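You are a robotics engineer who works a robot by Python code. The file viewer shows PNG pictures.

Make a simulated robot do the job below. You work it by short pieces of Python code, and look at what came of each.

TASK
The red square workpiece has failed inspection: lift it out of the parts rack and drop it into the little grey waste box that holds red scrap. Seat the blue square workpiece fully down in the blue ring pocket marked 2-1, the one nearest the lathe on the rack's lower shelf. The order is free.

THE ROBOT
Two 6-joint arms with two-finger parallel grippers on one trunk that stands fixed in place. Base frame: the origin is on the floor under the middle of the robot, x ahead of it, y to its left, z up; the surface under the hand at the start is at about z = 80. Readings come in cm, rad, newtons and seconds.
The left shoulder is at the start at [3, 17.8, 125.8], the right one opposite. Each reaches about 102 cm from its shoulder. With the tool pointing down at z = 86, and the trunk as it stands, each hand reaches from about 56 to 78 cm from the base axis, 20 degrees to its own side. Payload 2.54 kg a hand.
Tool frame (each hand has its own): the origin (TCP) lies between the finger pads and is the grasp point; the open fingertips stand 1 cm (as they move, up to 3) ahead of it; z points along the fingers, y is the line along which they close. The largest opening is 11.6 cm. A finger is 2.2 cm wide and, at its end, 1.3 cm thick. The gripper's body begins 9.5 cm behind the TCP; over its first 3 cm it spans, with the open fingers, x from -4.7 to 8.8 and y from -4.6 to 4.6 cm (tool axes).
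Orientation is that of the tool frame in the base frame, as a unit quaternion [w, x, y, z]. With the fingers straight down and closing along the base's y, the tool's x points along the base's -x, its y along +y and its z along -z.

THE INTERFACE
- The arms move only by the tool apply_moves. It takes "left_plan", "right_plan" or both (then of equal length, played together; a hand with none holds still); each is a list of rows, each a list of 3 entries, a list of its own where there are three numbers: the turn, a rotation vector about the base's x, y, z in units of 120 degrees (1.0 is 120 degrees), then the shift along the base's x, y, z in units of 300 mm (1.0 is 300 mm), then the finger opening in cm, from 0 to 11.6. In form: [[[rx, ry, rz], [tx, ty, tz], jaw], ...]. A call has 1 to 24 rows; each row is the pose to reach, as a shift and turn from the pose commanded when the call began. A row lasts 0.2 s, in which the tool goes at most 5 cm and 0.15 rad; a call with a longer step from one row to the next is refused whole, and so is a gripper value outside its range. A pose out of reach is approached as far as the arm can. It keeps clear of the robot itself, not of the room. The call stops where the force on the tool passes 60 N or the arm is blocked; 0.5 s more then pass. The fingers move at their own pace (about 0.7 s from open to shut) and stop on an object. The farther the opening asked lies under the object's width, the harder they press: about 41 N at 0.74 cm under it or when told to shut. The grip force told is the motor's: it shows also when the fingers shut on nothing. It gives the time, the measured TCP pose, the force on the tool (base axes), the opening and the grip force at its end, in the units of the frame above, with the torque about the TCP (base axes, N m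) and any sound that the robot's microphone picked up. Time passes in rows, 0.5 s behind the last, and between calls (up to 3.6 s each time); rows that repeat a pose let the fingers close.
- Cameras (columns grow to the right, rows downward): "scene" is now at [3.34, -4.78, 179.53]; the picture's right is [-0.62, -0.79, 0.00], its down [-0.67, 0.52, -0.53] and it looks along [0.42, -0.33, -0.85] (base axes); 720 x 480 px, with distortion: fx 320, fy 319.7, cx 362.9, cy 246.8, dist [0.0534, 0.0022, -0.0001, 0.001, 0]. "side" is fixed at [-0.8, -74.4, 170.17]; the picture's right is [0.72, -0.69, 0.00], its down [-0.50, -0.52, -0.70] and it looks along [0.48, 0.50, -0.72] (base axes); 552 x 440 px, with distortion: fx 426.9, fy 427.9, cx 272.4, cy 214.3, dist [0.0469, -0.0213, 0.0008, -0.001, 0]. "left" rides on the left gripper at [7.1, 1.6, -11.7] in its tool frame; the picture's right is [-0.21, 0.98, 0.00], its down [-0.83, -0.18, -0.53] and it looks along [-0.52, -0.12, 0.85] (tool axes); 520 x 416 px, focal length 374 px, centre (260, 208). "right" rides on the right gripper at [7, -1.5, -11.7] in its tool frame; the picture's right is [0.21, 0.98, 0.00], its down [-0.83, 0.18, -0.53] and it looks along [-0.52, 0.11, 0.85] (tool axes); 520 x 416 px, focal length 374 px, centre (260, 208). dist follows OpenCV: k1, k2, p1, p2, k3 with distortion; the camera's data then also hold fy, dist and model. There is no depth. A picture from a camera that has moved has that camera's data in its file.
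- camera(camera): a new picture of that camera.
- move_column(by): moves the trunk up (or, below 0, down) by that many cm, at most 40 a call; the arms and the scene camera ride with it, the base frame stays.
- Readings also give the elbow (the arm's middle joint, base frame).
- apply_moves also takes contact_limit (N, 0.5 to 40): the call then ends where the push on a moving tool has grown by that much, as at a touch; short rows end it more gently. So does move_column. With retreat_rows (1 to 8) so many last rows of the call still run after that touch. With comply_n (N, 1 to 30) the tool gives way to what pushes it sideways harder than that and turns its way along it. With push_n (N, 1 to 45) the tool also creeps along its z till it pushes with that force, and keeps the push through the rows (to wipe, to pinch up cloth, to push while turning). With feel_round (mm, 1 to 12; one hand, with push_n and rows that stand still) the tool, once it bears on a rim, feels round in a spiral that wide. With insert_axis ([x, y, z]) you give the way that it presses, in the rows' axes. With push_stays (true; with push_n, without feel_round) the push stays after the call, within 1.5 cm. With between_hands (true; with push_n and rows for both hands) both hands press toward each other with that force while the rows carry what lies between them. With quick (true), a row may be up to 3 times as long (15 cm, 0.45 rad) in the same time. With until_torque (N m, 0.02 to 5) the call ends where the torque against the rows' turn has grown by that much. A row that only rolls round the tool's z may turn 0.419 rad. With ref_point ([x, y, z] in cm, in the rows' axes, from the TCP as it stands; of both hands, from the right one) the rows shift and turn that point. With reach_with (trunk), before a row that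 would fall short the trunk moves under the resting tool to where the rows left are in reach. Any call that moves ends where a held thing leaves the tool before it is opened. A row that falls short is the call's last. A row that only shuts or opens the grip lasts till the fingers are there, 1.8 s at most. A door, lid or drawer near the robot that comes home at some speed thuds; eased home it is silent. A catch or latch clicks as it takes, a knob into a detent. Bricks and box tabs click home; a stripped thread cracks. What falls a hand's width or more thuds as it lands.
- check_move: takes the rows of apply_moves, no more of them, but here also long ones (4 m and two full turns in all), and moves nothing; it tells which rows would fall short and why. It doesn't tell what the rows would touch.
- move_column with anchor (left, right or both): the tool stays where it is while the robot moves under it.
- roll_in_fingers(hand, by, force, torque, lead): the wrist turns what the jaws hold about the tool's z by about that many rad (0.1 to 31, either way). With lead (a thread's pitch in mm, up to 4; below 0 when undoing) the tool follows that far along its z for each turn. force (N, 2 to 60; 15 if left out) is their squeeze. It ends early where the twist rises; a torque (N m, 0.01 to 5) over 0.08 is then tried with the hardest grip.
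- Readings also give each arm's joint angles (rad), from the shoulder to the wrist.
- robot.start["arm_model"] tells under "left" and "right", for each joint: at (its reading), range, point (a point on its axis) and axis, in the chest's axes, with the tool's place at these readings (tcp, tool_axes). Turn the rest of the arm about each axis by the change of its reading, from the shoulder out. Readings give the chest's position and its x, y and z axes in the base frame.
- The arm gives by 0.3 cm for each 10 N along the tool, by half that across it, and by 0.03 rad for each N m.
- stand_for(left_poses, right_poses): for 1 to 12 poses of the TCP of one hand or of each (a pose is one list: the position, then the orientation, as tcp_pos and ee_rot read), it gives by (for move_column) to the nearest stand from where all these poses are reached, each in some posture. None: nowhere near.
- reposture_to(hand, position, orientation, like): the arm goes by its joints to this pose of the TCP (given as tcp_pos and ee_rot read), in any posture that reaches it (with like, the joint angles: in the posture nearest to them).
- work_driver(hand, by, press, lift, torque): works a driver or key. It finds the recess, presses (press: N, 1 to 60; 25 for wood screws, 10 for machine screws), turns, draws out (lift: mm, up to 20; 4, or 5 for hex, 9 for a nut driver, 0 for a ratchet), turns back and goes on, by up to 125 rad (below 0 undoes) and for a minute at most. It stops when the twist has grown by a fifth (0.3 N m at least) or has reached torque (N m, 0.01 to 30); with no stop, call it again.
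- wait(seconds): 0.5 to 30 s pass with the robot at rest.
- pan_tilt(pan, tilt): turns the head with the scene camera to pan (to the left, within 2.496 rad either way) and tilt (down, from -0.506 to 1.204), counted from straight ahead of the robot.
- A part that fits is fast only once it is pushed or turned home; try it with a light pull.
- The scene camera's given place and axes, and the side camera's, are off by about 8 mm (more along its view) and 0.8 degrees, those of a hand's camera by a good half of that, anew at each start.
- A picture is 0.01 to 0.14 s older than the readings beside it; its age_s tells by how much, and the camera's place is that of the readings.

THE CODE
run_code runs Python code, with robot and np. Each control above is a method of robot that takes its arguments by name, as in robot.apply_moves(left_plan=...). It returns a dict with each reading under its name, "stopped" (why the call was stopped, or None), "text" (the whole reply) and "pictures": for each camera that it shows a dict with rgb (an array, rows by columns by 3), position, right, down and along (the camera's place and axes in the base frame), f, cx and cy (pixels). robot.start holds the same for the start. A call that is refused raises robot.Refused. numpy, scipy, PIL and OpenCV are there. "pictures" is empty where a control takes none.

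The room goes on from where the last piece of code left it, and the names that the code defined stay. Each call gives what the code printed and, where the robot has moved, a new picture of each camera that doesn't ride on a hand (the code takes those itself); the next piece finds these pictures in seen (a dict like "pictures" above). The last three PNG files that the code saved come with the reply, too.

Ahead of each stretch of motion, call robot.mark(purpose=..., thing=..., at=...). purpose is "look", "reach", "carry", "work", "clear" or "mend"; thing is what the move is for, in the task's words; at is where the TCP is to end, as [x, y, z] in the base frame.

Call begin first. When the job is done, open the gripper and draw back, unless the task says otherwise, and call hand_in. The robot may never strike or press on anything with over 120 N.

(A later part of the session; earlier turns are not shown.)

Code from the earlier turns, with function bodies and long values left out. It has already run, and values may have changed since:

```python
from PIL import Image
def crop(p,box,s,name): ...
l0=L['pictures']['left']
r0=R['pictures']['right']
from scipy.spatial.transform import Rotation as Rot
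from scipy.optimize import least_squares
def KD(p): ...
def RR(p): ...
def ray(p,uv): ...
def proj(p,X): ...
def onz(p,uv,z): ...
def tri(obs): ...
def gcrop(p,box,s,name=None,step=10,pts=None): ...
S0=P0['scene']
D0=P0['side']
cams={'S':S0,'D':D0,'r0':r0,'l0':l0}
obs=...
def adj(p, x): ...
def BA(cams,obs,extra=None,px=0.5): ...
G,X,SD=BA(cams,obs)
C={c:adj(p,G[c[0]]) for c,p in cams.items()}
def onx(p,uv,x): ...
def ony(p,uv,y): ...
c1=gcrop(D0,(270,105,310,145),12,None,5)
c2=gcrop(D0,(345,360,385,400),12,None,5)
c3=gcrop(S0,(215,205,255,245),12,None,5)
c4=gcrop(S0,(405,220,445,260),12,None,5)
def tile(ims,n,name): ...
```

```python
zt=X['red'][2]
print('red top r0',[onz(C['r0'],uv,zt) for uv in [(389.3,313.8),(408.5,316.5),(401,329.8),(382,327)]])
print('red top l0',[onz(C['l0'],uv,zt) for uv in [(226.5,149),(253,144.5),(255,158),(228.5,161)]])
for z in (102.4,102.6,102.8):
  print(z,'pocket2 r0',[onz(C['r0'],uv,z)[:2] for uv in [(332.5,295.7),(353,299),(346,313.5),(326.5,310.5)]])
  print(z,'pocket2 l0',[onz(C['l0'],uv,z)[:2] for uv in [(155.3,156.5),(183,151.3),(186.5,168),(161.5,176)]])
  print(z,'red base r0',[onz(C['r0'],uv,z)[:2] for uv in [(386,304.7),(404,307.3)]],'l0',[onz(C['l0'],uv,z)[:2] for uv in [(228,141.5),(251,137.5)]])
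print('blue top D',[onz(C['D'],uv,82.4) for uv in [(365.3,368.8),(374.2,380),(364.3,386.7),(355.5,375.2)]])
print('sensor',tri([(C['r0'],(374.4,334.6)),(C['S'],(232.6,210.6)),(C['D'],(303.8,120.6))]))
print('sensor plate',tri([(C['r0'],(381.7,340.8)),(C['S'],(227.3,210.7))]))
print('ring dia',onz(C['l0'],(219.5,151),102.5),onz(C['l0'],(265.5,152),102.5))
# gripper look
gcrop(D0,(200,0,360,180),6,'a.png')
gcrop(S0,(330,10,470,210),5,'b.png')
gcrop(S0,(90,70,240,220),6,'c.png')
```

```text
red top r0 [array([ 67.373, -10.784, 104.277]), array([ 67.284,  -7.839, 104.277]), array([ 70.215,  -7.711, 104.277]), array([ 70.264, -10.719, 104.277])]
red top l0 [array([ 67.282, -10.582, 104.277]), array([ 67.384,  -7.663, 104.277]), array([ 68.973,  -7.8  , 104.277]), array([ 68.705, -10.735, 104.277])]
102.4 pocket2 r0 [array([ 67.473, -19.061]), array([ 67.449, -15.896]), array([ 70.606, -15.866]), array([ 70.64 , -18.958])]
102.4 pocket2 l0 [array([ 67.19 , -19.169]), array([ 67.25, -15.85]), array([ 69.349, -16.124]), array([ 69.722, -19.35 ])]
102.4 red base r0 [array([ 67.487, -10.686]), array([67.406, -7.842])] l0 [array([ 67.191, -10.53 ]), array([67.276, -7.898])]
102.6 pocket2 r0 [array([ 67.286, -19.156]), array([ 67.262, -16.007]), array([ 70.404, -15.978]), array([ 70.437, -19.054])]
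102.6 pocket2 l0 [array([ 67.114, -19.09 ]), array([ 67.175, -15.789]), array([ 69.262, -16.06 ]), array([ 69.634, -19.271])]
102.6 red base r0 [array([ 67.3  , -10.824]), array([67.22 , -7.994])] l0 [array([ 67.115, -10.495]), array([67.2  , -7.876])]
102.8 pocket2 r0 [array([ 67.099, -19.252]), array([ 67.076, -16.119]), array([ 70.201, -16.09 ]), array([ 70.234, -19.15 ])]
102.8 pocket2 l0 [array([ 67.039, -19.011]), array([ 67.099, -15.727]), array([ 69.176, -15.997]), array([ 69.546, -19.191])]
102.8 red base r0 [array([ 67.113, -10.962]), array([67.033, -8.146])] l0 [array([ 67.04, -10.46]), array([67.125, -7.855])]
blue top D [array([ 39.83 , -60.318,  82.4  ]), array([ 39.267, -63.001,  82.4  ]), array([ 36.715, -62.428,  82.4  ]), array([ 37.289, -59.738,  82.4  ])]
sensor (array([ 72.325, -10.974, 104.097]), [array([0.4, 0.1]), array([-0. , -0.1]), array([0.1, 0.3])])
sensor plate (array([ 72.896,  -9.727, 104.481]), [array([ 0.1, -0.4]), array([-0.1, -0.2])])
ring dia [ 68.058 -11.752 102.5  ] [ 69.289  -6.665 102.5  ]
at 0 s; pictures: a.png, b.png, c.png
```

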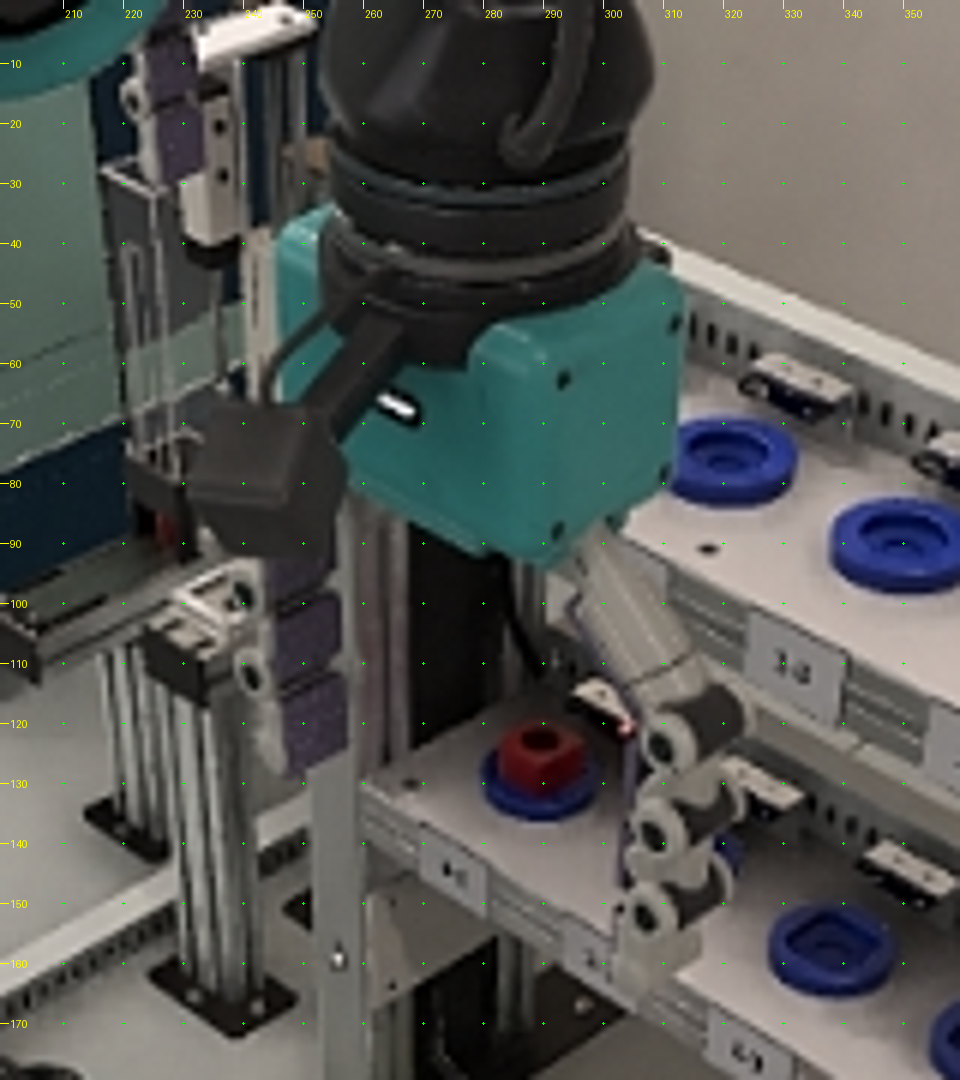

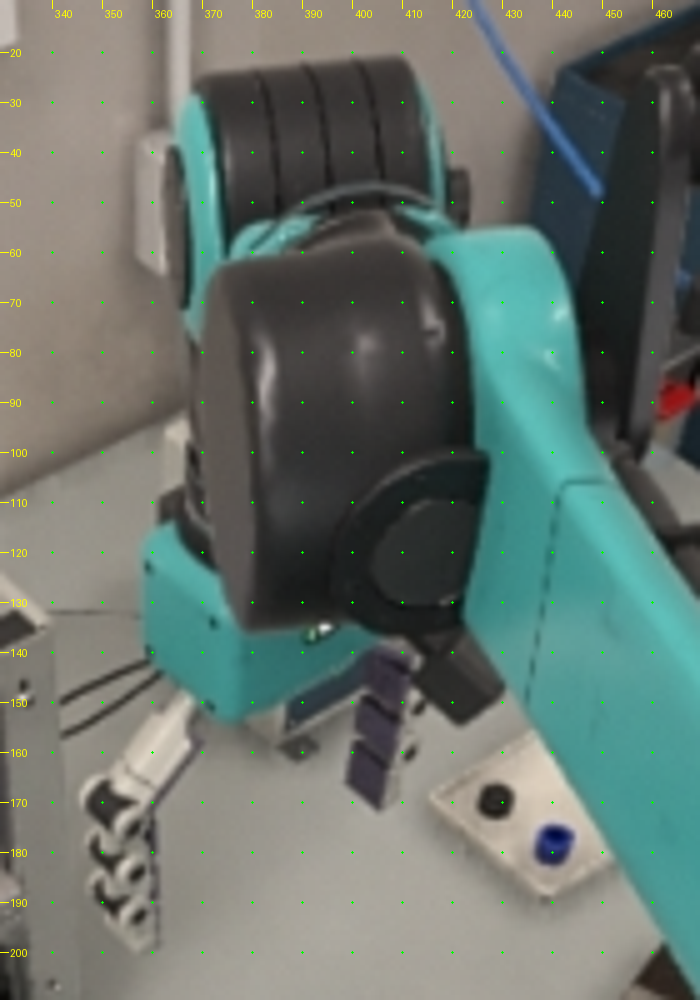

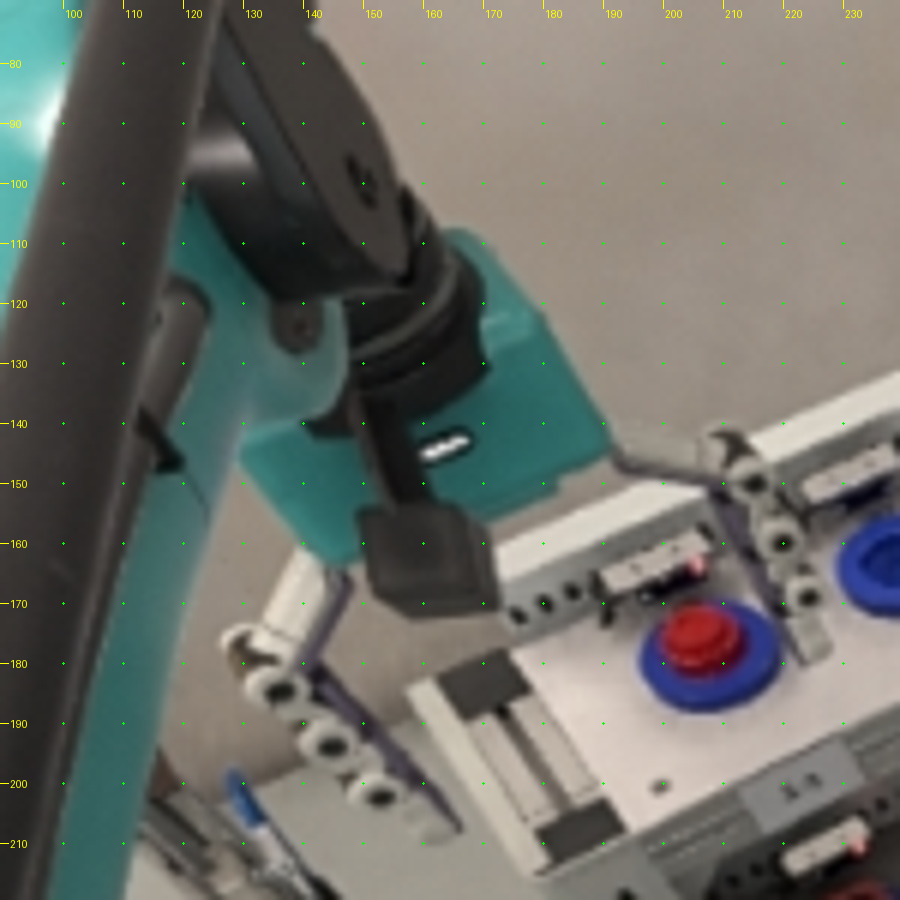

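```python
print('table edge',onz(C['D'],(329.5,406.5),80),onz(C['D'],(362.5,439),80),onz(C['S'],(481,230),80),onz(C['S'],(430,268),80))
R0=Rot.from_matrix(np.diag([-1.,1,-1]))
def ori(theta,head,roll=0):
    return Rot.from_euler('z',head,degrees=True)*Rot.from_euler('y',-theta,degrees=True)*R0*Rot.from_euler('z',roll,degrees=True)
def q(R): 
    x,y,z,w=R.as_quat(); return [float(w),float(x),float(y),float(z)]
def fromq(a): return Rot.from_quat([a[1],a[2],a[3],a[0]])
def pose(p,R): return [float(v) for v in p]+q(R)
tests={'rack':pose([67.1,-9.25,104.7],ori(55,0)),'pre':pose([56,-9.25,109],ori(55,0)),
'box':pose([47.7,-18.3,89],ori(55,0)),'box30':pose([48.3,-18.3,89],ori(30,0)),'blueA':pose([36.7,-61,82.6],ori(55,-13)),'blueB':pose([38.7,-59.8,82.6],ori(55,-103)),
'preblueA':pose([33,-60,90],ori(55,-13))}
for k,v in tests.items():
    try: print(k,robot.stand_for(right_poses=[v])['text'])
    except Exception as e: print(k,e)
print(robot.stand_for(right_poses=[tests[k] for k in ['rack','pre','box','blueA','preblueA']]))
print(robot.stand_for(right_poses=[tests[k] for k in ['rack','pre','box','blueA','preblueA']],left_poses=[pose([59.47,-5.15,129.82],R0)]))
```

```text
table edge [ 29.515 -59.639  80.   ] [ 29.547 -67.893  80.   ] [ 29.335 -81.392  80.   ] [ 29.481 -55.346  80.   ]
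rack by: 0.0
pre by: -10.0
box by: -30.0
box30 by: -20.0
blueA by: -30.0
blueB by: -20.0
preblueA by: -20.0
{'stopped': None, 'text': 'by: -30.0', 'by': -30.0, 'pictures': {}}
{'stopped': None, 'text': 'by: None', 'by': None, 'pictures': {}}
at 0 s; pictures: scene, side
```

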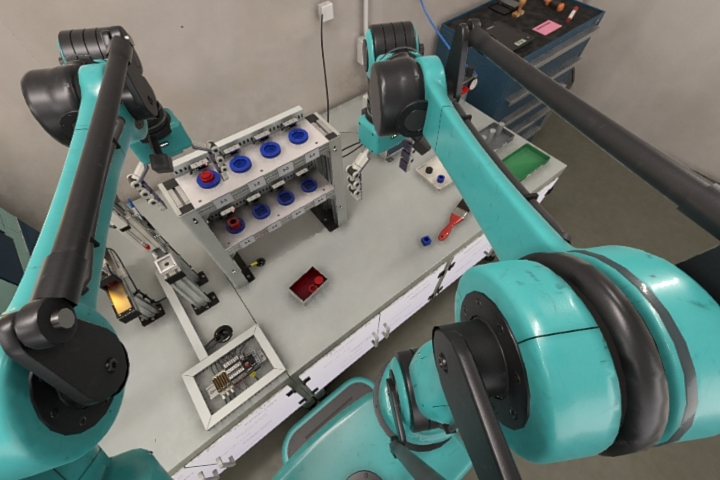

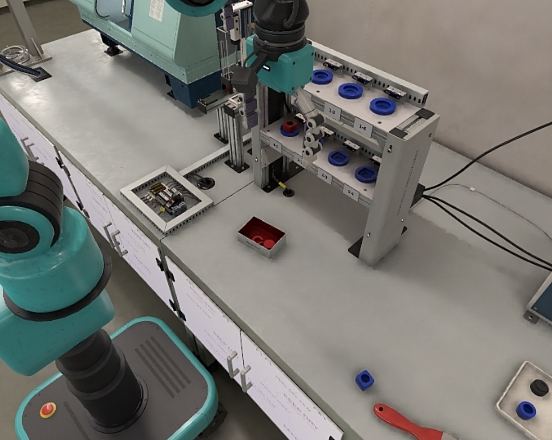

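```python
for z in (95,100,105,110): print('shoulder plate',z,onz(C['D'],(114,312),z),onz(C['D'],(110,262),z))
print('gantry foot',onz(C['l0'],(371,37),80.4),onz(C['l0'],(467,62),80.4))
print('gantry top',tri([(C['l0'],(422.3,109.8)),(C['S'],(166.2,263.5))]))
print('scrap',tri([(C['r0'],(333.3,124.3)),(C['S'],(318.3,279.5)),(C['D'],(268.8,243))]),tri([(C['r0'],(354,121)),(C['S'],(312.4,288.2)),(C['D'],(257,239.5))]))
st=robot.start
def totool(s,h,Xw): return fromq(s[h+'_ee_rot']).inv().apply(np.array(Xw)-np.array(s[h+'_tcp_pos']))
def camtool(p,s,h):
    Rt=fromq(s[h+'_ee_rot']).inv();o=dict(p);o['position']=totool(s,h,p['position'])
    for k in('right','down','along'):o[k]=Rt.apply(p[k])
    return o
ct=camtool(C['l0'],st,'left')
print([ony(ct,uv,5.79) for uv in [(408.5,122.5),(408,171),(435,147),(434,202)]])
print([ony(ct,uv,-5.79) for uv in [(111,182),(131,225),(89,214),(110,259)]])
def ease(t): return t*t*(3-2*t)
def plan(p0,Ra,pts,Rb,j0,j1,n,rspan=(0,1),jspan=(0,1),e=ease):
    # Bezier from p0 by control points pts; rows relative to (p0,Ra)
    P=np.array([p0]+list(pts),float)
    ts=np.linspace(0,1,400);from math import comb
    m=len(P)-1;B=sum(comb(m,i)*((1-ts)**(m-i)*ts**i)[:,None]*P[i] for i in range(m+1))
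    sl=np.r_[0,np.cumsum(np.linalg.norm(np.diff(B,axis=0),axis=1))]
    rv=(Rb*Ra.inv()).as_rotvec();rows=[]
    for k in range(1,n+1):
        t=k/n;s=e(t)
        p=np.array([np.interp(s*sl[-1],sl,B[:,i]) for i in range(3)]) if sl[-1]>1e-6 else P[0]
        a=e(np.clip((t-rspan[0])/(rspan[1]-rspan[0]),0,1));b=np.clip((t-jspan[0])/(jspan[1]-jspan[0]),0,1)
        rows.append([[float(v) for v in rv*a/np.radians(120)],[float(v) for v in (p-P[0])/30],float(j0+(j1-j0)*b)])
    return rows
def show(s,h):
    Rm=fromq(s[h+'_ee_rot']).as_matrix()
    print(h,'stop:',s['stopped'],'pos',s[h+'_tcp_pos'],'tilt %.2f head %.2f yz %.2f'%(np.degrees(np.arccos(-Rm[2,2])),np.degrees(np.arctan2(-Rm[0,1],Rm[1,1])),np.degrees(np.arcsin(Rm[2,1]))),'F',s[h+'_wrist_force'],'M',s[h+'_moment'],'open',s[h+'_opening'],'grip',s[h+'_grasp_force'])
cmd={'left':(np.array(st['left_tcp_pos']),R0),'right':(np.array(st['right_tcp_pos']),R0)}
tl=(np.array([56,-9.25,136.5]),ori(55,0));tr=(np.array([29,-59.2,116.]),ori(55,-13))
lp=plan(*cmd['left'],[tl[0]],tl[1],11.6,4.6,14,jspan=(0.1,.9));rp=plan(*cmd['right'],[tr[0]],tr[1],11.6,4.6,14,jspan=(0.1,.9))
print(robot.check_move(left_plan=lp,right_plan=rp)['text'])
```

```text
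shoulder plate 95 [  7.663 -20.739  95.   ] [13.3   -9.143 95.   ]
shoulder plate 100 [  7.105 -24.329 100.   ] [ 12.366 -13.508 100.   ]
shoulder plate 105 [  6.548 -27.92  105.   ] [ 11.432 -17.872 105.   ]
shoulder plate 110 [  5.99 -31.51 110.  ] [ 10.498 -22.237 110.   ]
gantry foot [63.856 11.027 80.4  ] [70.656 25.465 80.4  ]
gantry top (array([ 67.991,  10.618, 102.667]), [array([-0.3, -0.1]), array([-0.2,  0. ])])
scrap (array([ 48.637, -21.874,  82.538]), [array([ 0.1, -0.1]), array([-0.1, -0.2]), array([-0.1,  0.2])]) (array([ 47.394, -18.644,  82.243]), [array([ 0.2, -0.4]), array([-0.2, -0.2]), array([-0. ,  0.2])])
[array([1.607, 5.79 , 0.897]), array([-0.431,  5.79 ,  1.001]), array([ 1.679,  5.79 , -1.501]), array([-0.285,  5.79 , -1.563])]
[array([ 1.553, -5.79 ,  1.106]), array([-0.536, -5.79 ,  1.03 ]), array([ 1.527, -5.79 , -1.199]), array([-0.369, -5.79 , -1.407])]
every row is in reach
at 0 s; pictures: scene, side
```

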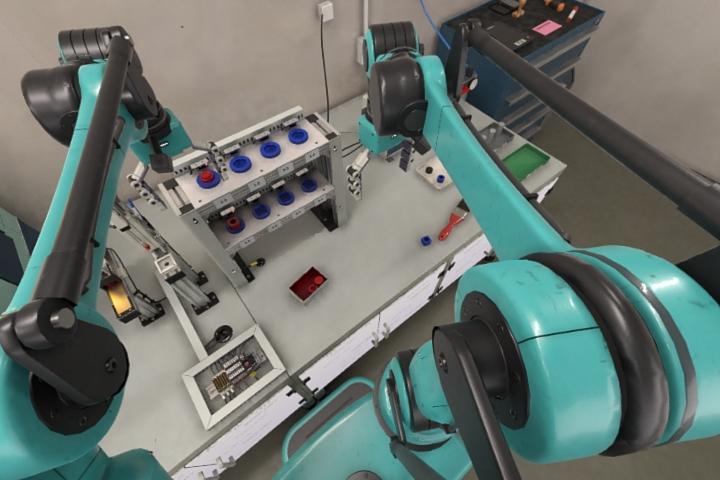

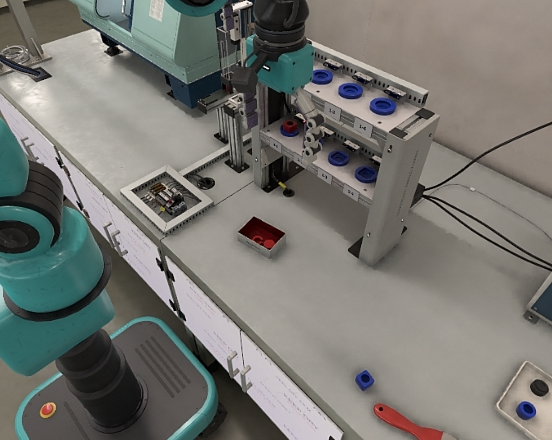

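```python
robot.mark(purpose='reach',thing='red square workpiece (left hand), blue square workpiece (right hand)',at=[56,-9.25,136.5])
s1=robot.apply_moves(left_plan=lp,right_plan=rp)
cmd['left']=tl;cmd['right']=tr
print(s1['text']);show(s1,'left');show(s1,'right')
states={'l0':st,'r0':st}
def snap(name,s):
    cam={'l':'left','r':'right','S':'scene','D':'side'}[name[0]]
    p=robot.camera(camera=cam)['pictures'][cam];cams[name]=p;states[name]=s;C[name]=adj(p,G[name[0]]);return p
l1=snap('l1',s1);r1=snap('r1',s1);S1=snap('S1',s1);D1=snap('D1',s1)
gcrop(l1,(0,0,520,416),2,'a.png',20);gcrop(r1,(0,0,520,416),2,'b.png',20)
```

```text
time_s: 4.3
left_tcp_pos: [55.71, -9.14, 136.73]
left_ee_rot: [0.463, -0.001, 0.887, 0.002]
left_wrist_force: [0.9, 0.0, 0.1]
left_moment: [0.02, 0.05, -0.03]
left_opening: 4.57
left_grasp_force: 0.1
left_joint angles: [-0.689, 0.031, 0.0, 1.892, -0.744, 0.887, 0.967]
left_elbow: [3.93, 17.19, 161.22]
right_tcp_pos: [28.9, -58.99, 116.13]
right_ee_rot: [0.457, 0.099, 0.882, -0.052]
right_wrist_force: [-0.1, 0.3, 0.7]
right_moment: [0.01, 0.06, -0.01]
right_opening: 4.62
right_grasp_force: 0.0
right_joint angles: [1.401, 0.337, 0.0, 2.649, 0.92, 1.25, -1.339]
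right_elbow: [5.02, -29.33, 159.05]
left joints allow a turn about the tool's z of: [3.84, -1.92]
right joints allow a turn about the tool's z of: [4.189, -1.571]
trunk travel left (down, up): [-30.6, 23.4]
chest position: [0.15, -0.22, 125.69]
chest axes: [[1.0, 0.0, -0.0013], [0.0, 1.0, 0.0016], [0.0013, -0.0016, 1.0]]
head pan, tilt: [-0.663, 1.007]
left stop: None pos [55.71, -9.14, 136.73] tilt 55.13 head 0.21 yz 0.15 F [0.9, 0.0, 0.1] M [0.02, 0.05, -0.03] open 4.57 grip 0.1
right stop: None pos [28.9, -58.99, 116.13] tilt 54.79 head -12.85 yz -0.07 F [-0.1, 0.3, 0.7] M [0.01, 0.06, -0.01] open 4.62 grip 0.0
at 4 s; pictures: scene, side, a.png, b.png
```

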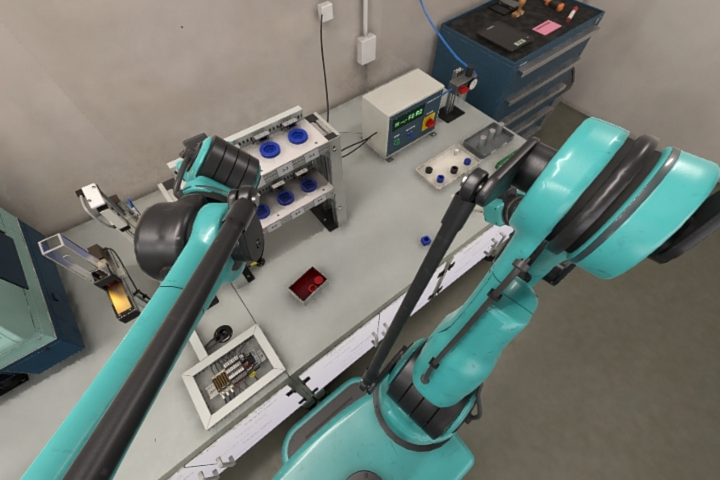

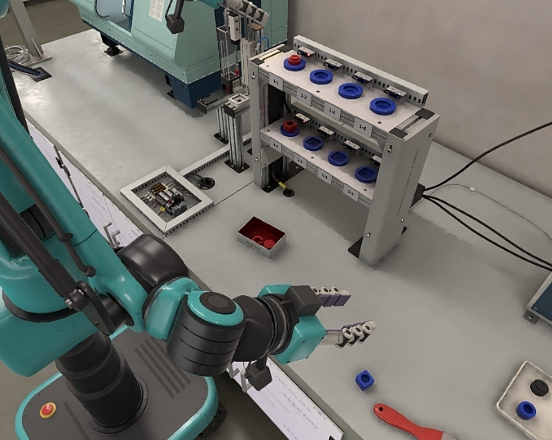

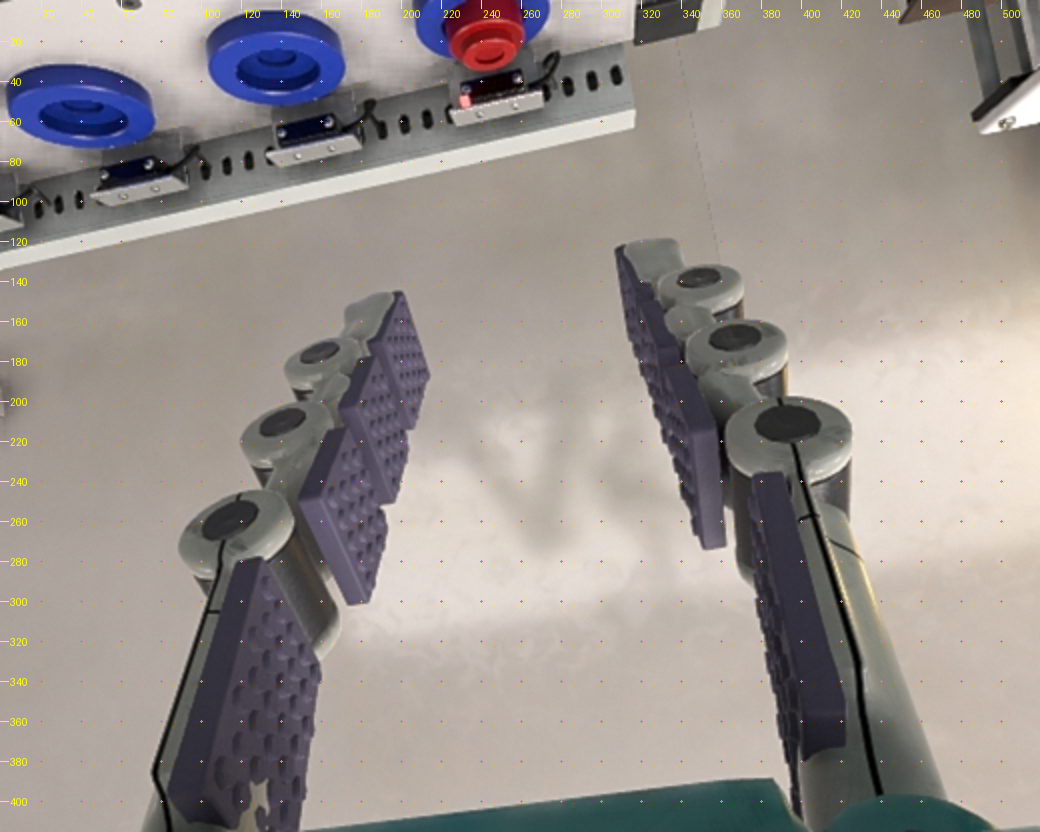

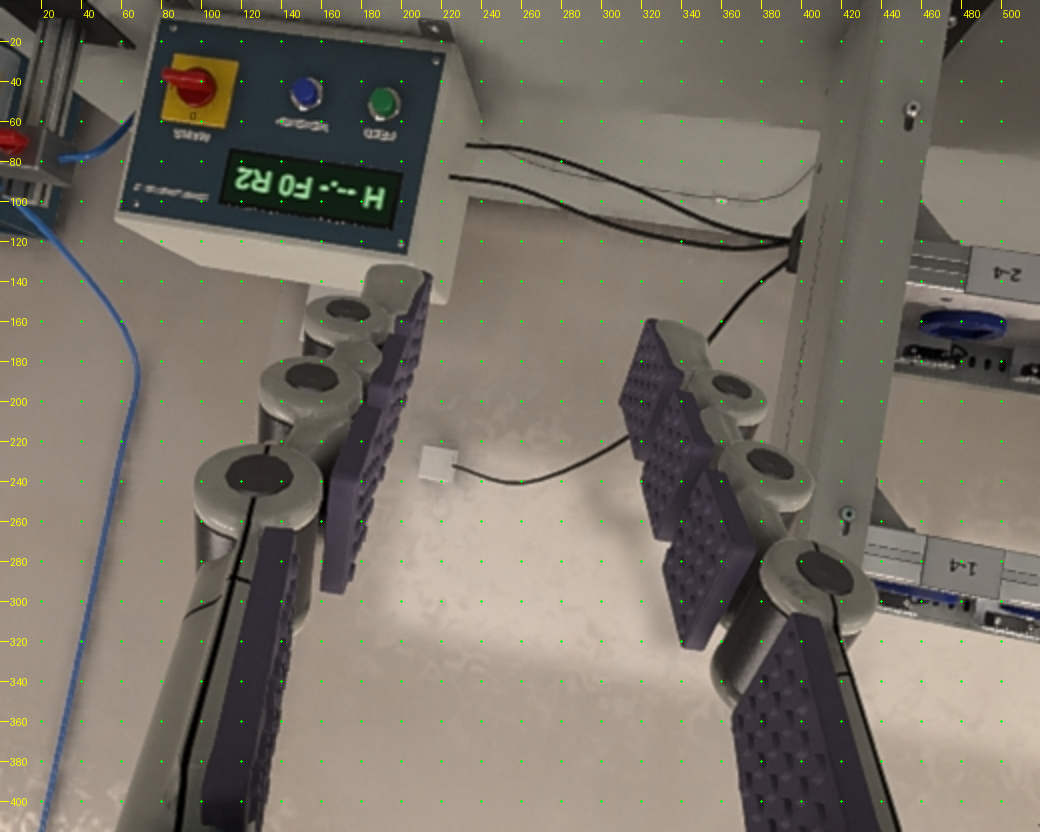

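```python
gcrop(S1,(405,115,525,200),9,'a.png')
def tw(s,h,P): return fromq(s[h+'_ee_rot']).apply(P)+np.array(s[h+'_tcp_pos'])
pts=[[0,0,0],[1.1,2.3,2.9],[-1.1,2.3,2.9],[1.1,-2.3,2.9],[-1.1,-2.3,2.9]]+[[x,y,z] for x in(-4.7,8.8) for y in(-4.6,4.6) for z in(-9.5,-12.5)]+[[7,-1.5,-11.7]]
gcrop(D1,(220,260,400,400),6,'b.png',10,proj(C['D1'],tw(s1,'right',pts)))
gcrop(D1,(240,30,360,170),8,'c.png',10)
ct=camtool(C['l1'],s1,'left');print(ct['position'])
print([ony(ct,uv,-2.285) for uv in [(200.5,144.5),(214,187),(207,214)]])
ct=camtool(C['r1'],s1,'right');print(ct['position'])
print([ony(ct,uv,2.31) for uv in [(322,158.5),(308.5,200),(316,229)]])
ct=camtool(C['r0'],st,'right');print(ct['position'])
print([ony(ct,uv,5.8) for uv in [(414.5,196.5),(392,239),(414,277)]],[ony(ct,uv,-5.8) for uv in [(114.5,136),(114.5,186),(89,218)]])
```

```text
[  6.986   1.69  -12.172]
[array([ 1.248, -2.285,  3.381]), array([-0.919, -2.285,  3.312]), array([-0.811, -2.285,  0.815])]
[  7.067  -1.577 -11.542]
[array([1.116, 2.31 , 2.835]), array([-0.915,  2.31 ,  2.749]), array([-0.768,  2.31 ,  0.329])]
[  7.161  -1.554 -11.665]
[array([1.249, 5.8  , 0.837]), array([-0.886,  5.8  ,  0.87 ]), array([-0.712,  5.8  , -1.608])] [array([ 0.893, -5.8  ,  1.479]), array([-1.34 , -5.8  ,  1.574]), array([-1.139, -5.8  , -1.042])]
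at 4 s; pictures: a.png, b.png, c.png
```

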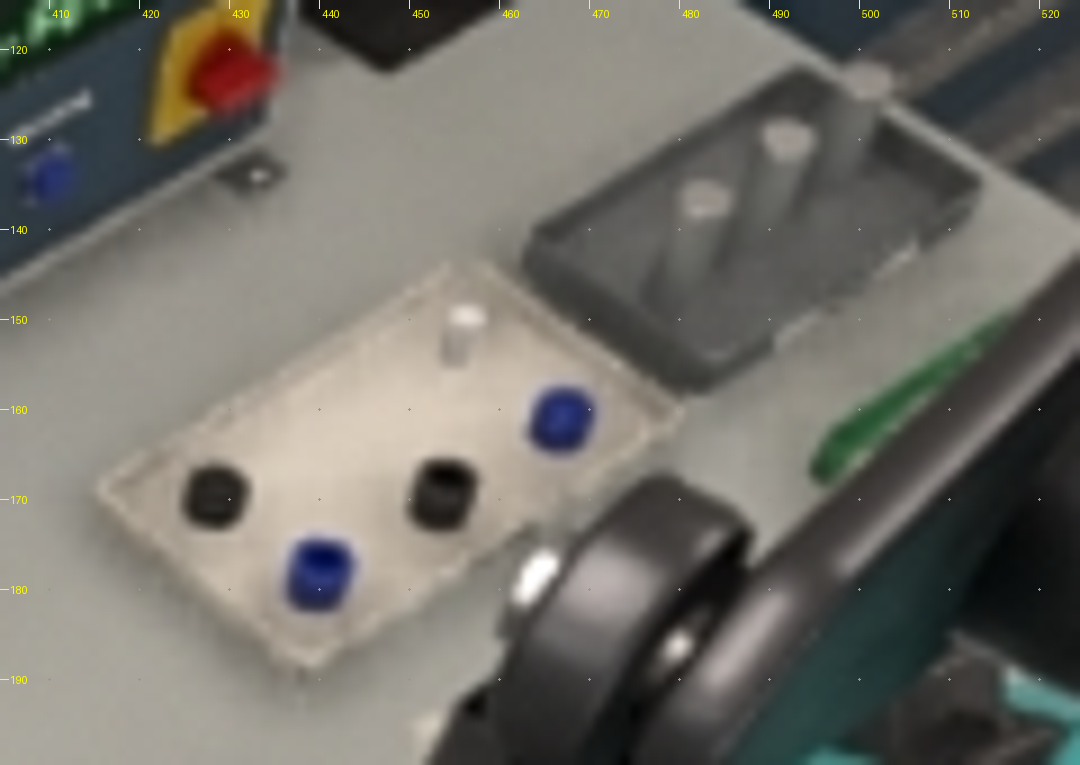

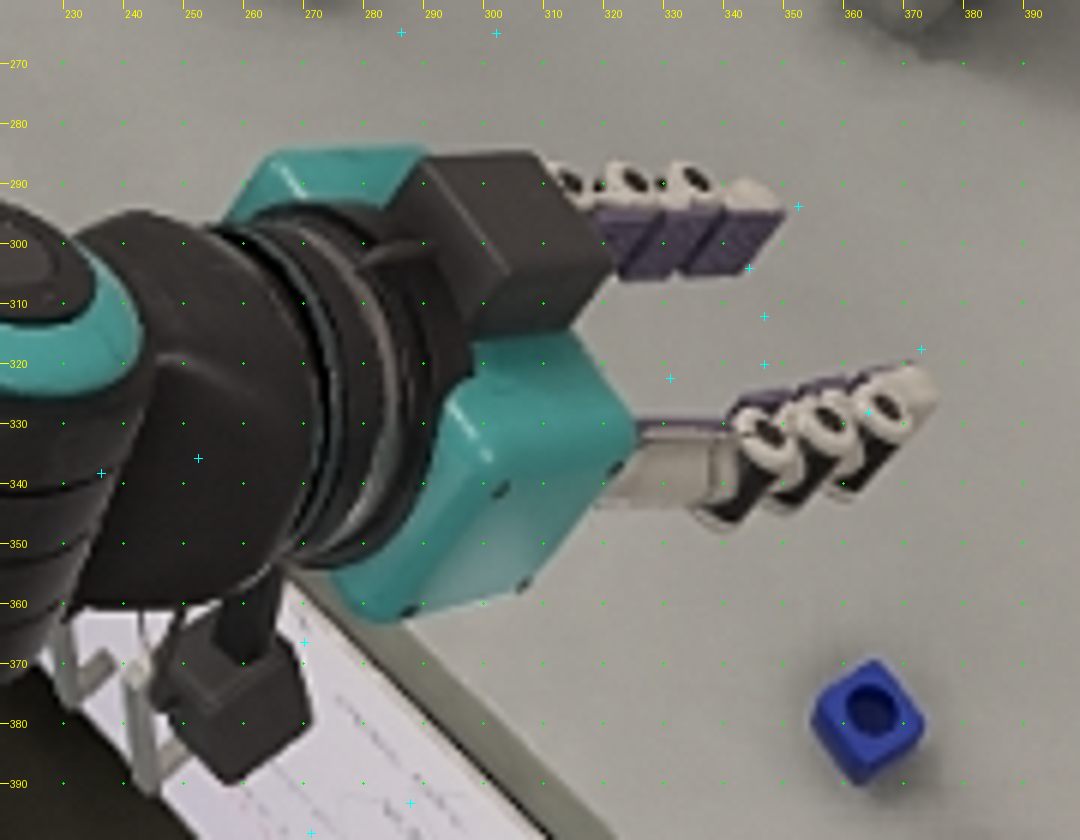

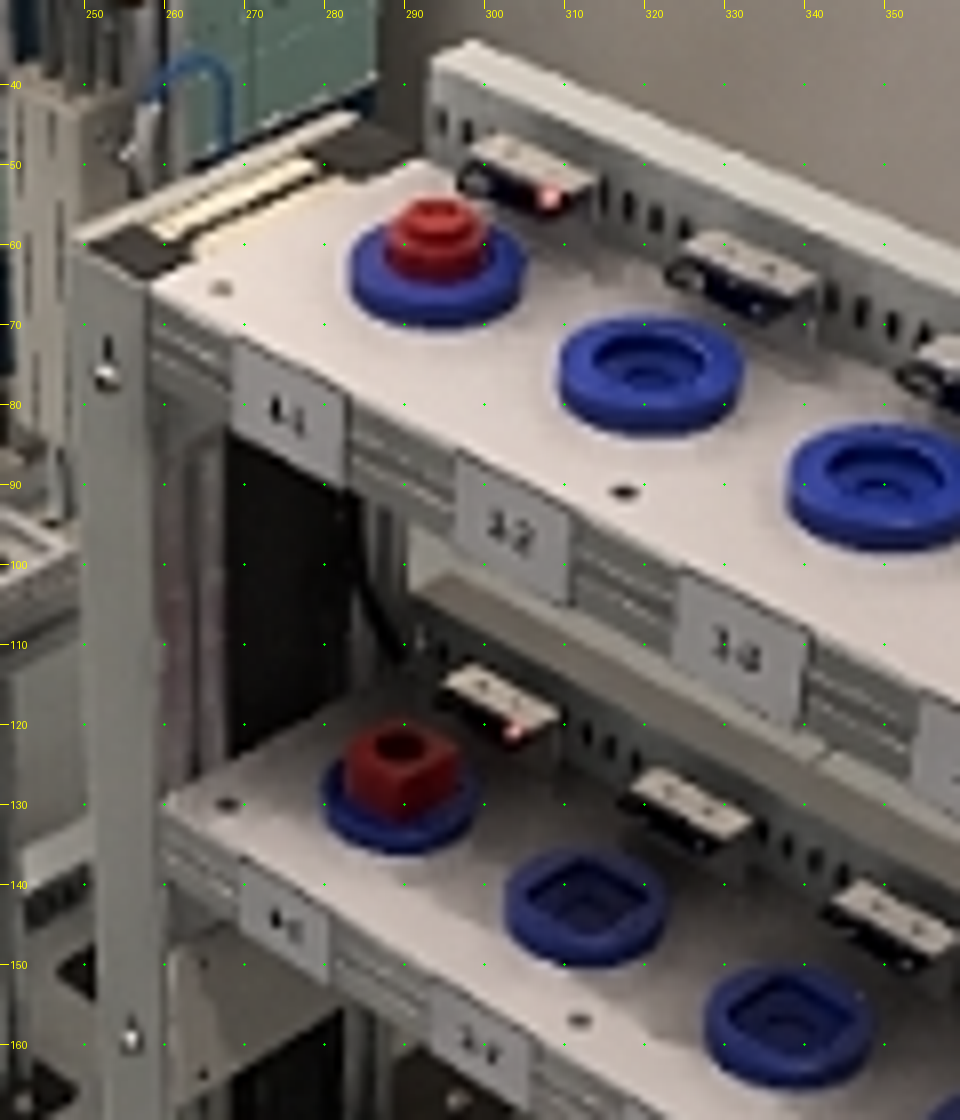

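```python
robot.mark(purpose='reach',thing='red square workpiece (left hand), blue square workpiece (right hand)',at=[55.7,-9.15,110.7])
s2=robot.move_column(by=-26)
print(s2['text']);show(s2,'left');show(s2,'right')
l2=snap('l2',s2);r2=snap('r2',s2);S2=snap('S2',s2);D2=snap('D2',s2)
gcrop(l2,(0,0,520,416),2.4,'a.png',20);gcrop(r2,(0,0,520,416),2.4,'b.png',20)
```

```text
time_s: 7.9
left_tcp_pos: [55.82, -9.09, 110.73]
left_ee_rot: [0.462, -0.001, 0.887, 0.003]
left_wrist_force: [-0.4, -0.4, -0.2]
left_moment: [-0.03, 0.01, 0.01]
left_opening: 4.57
left_grasp_force: 0.0
left_joint angles: [-0.689, 0.031, 0.0, 1.888, -0.744, 0.888, 0.967]
left_elbow: [3.93, 17.03, 135.06]
right_tcp_pos: [28.88, -59.02, 90.19]
right_ee_rot: [0.457, 0.099, 0.882, -0.053]
right_wrist_force: [0.4, -0.3, -0.6]
right_moment: [-0.03, -0.03, 0.01]
right_opening: 4.62
right_grasp_force: 0.1
right_joint angles: [1.401, 0.332, 0.0, 2.644, 0.92, 1.25, -1.339]
right_elbow: [4.71, -29.19, 133.02]
trunk travel left (down, up): [-4.6, 49.4]
chest position: [0.15, -0.17, 99.53]
chest axes: [[1.0, 0.0, -0.0014], [0.0, 1.0, 0.0015], [0.0014, -0.0015, 1.0]]
head pan, tilt: [-0.663, 1.007]
left stop: None pos [55.82, -9.09, 110.73] tilt 55.03 head 0.26 yz 0.25 F [-0.4, -0.4, -0.2] M [-0.03, 0.01, 0.01] open 4.57 grip 0.0
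right stop: None pos [28.88, -59.02, 90.19] tilt 54.80 head -12.90 yz -0.17 F [0.4, -0.3, -0.6] M [-0.03, -0.03, 0.01] open 4.62 grip 0.1
at 8 s; pictures: scene, side, a.png, b.png
```

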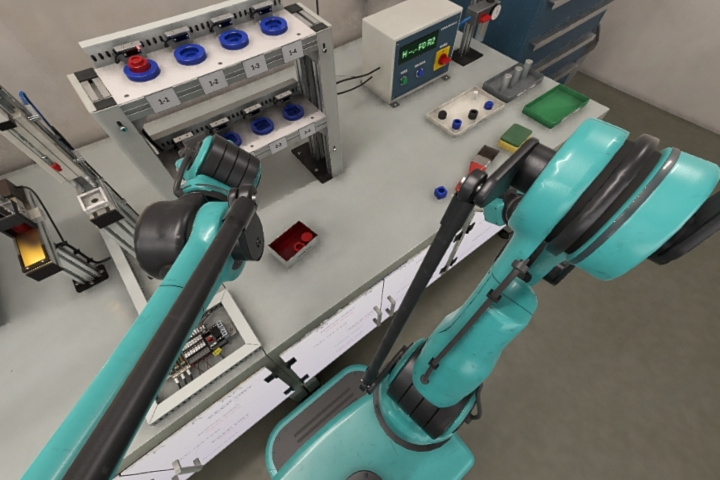

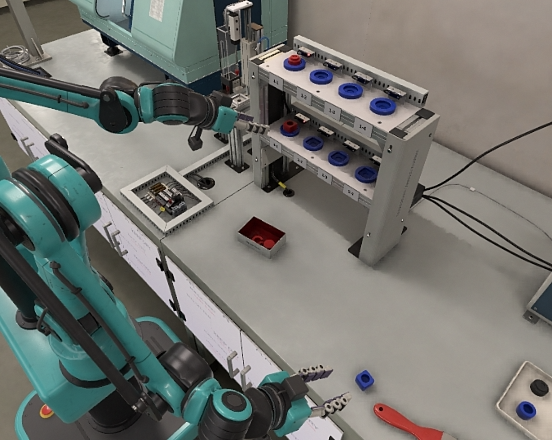

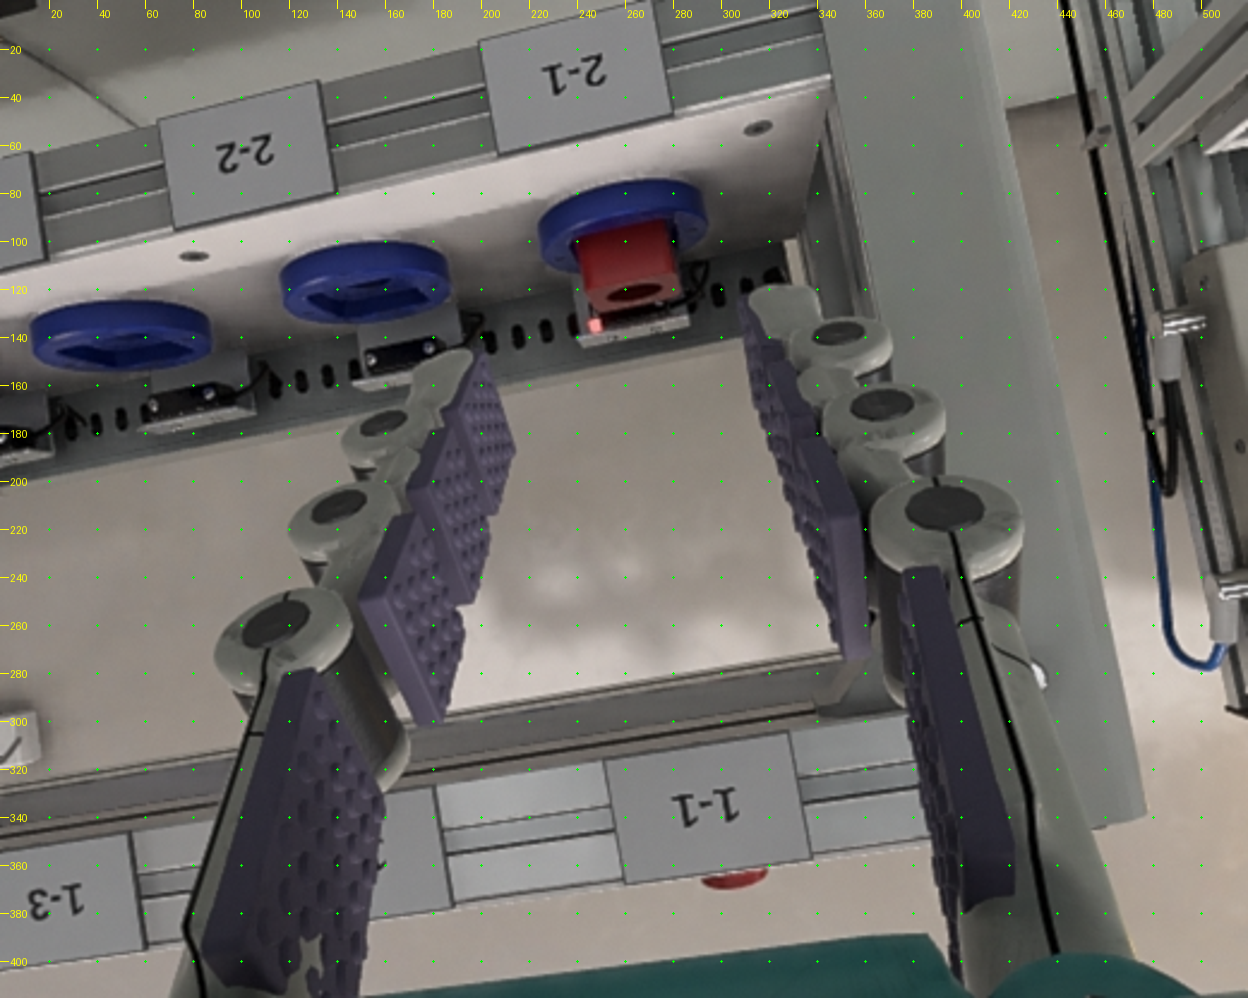

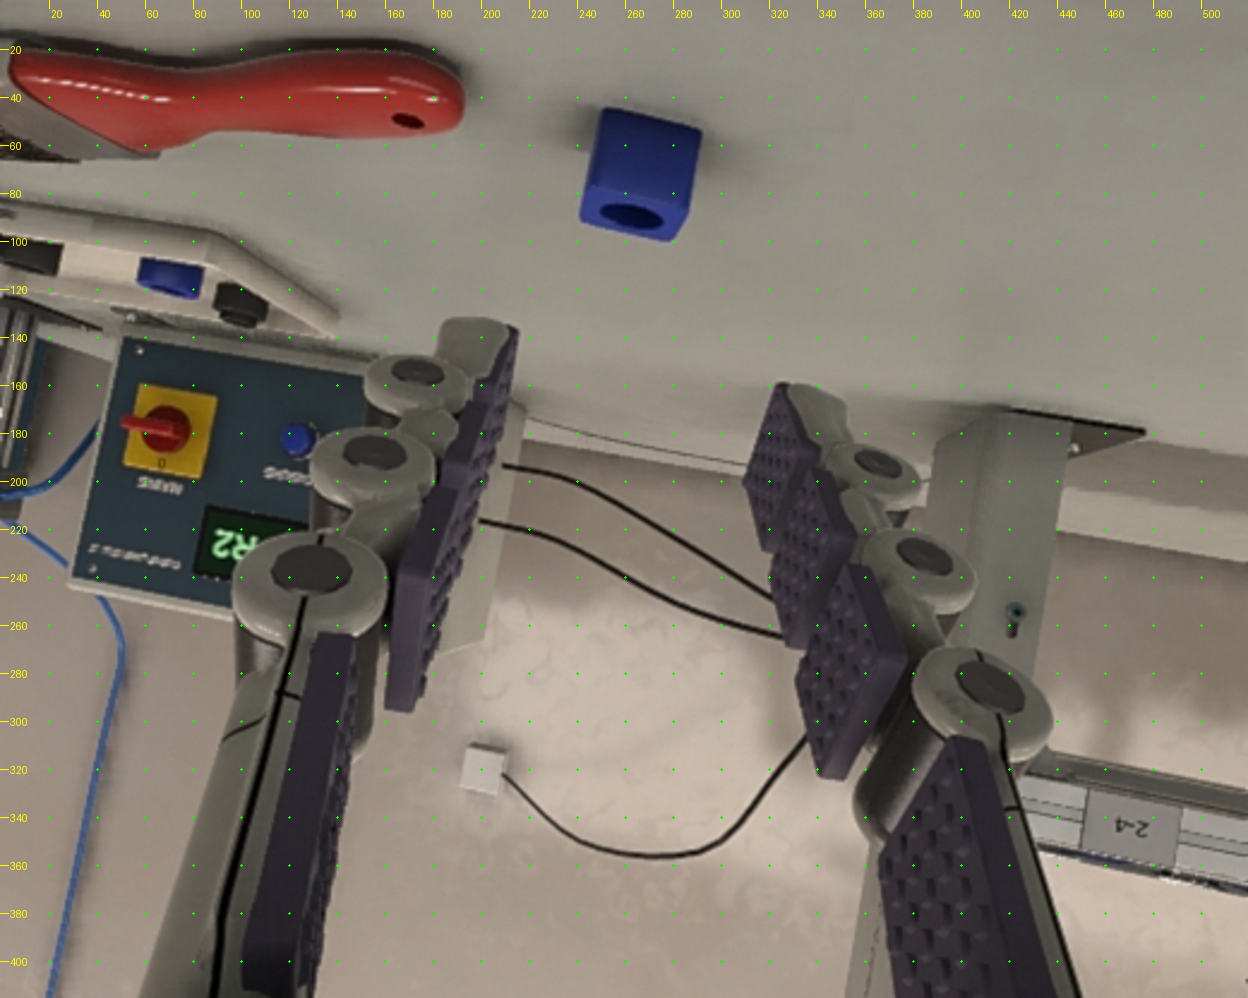

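```python
gcrop(l2,(185,20,350,200),6.5,'a.png',10)
gcrop(D2,(140,60,310,170),7,'b.png',10,proj(C['D2'],tw(s2,'left',pts[:5])))
gcrop(S2,(60,0,360,200),4,'c.png',10)
```

```text
at 8 s; pictures: a.png, b.png, c.png
```

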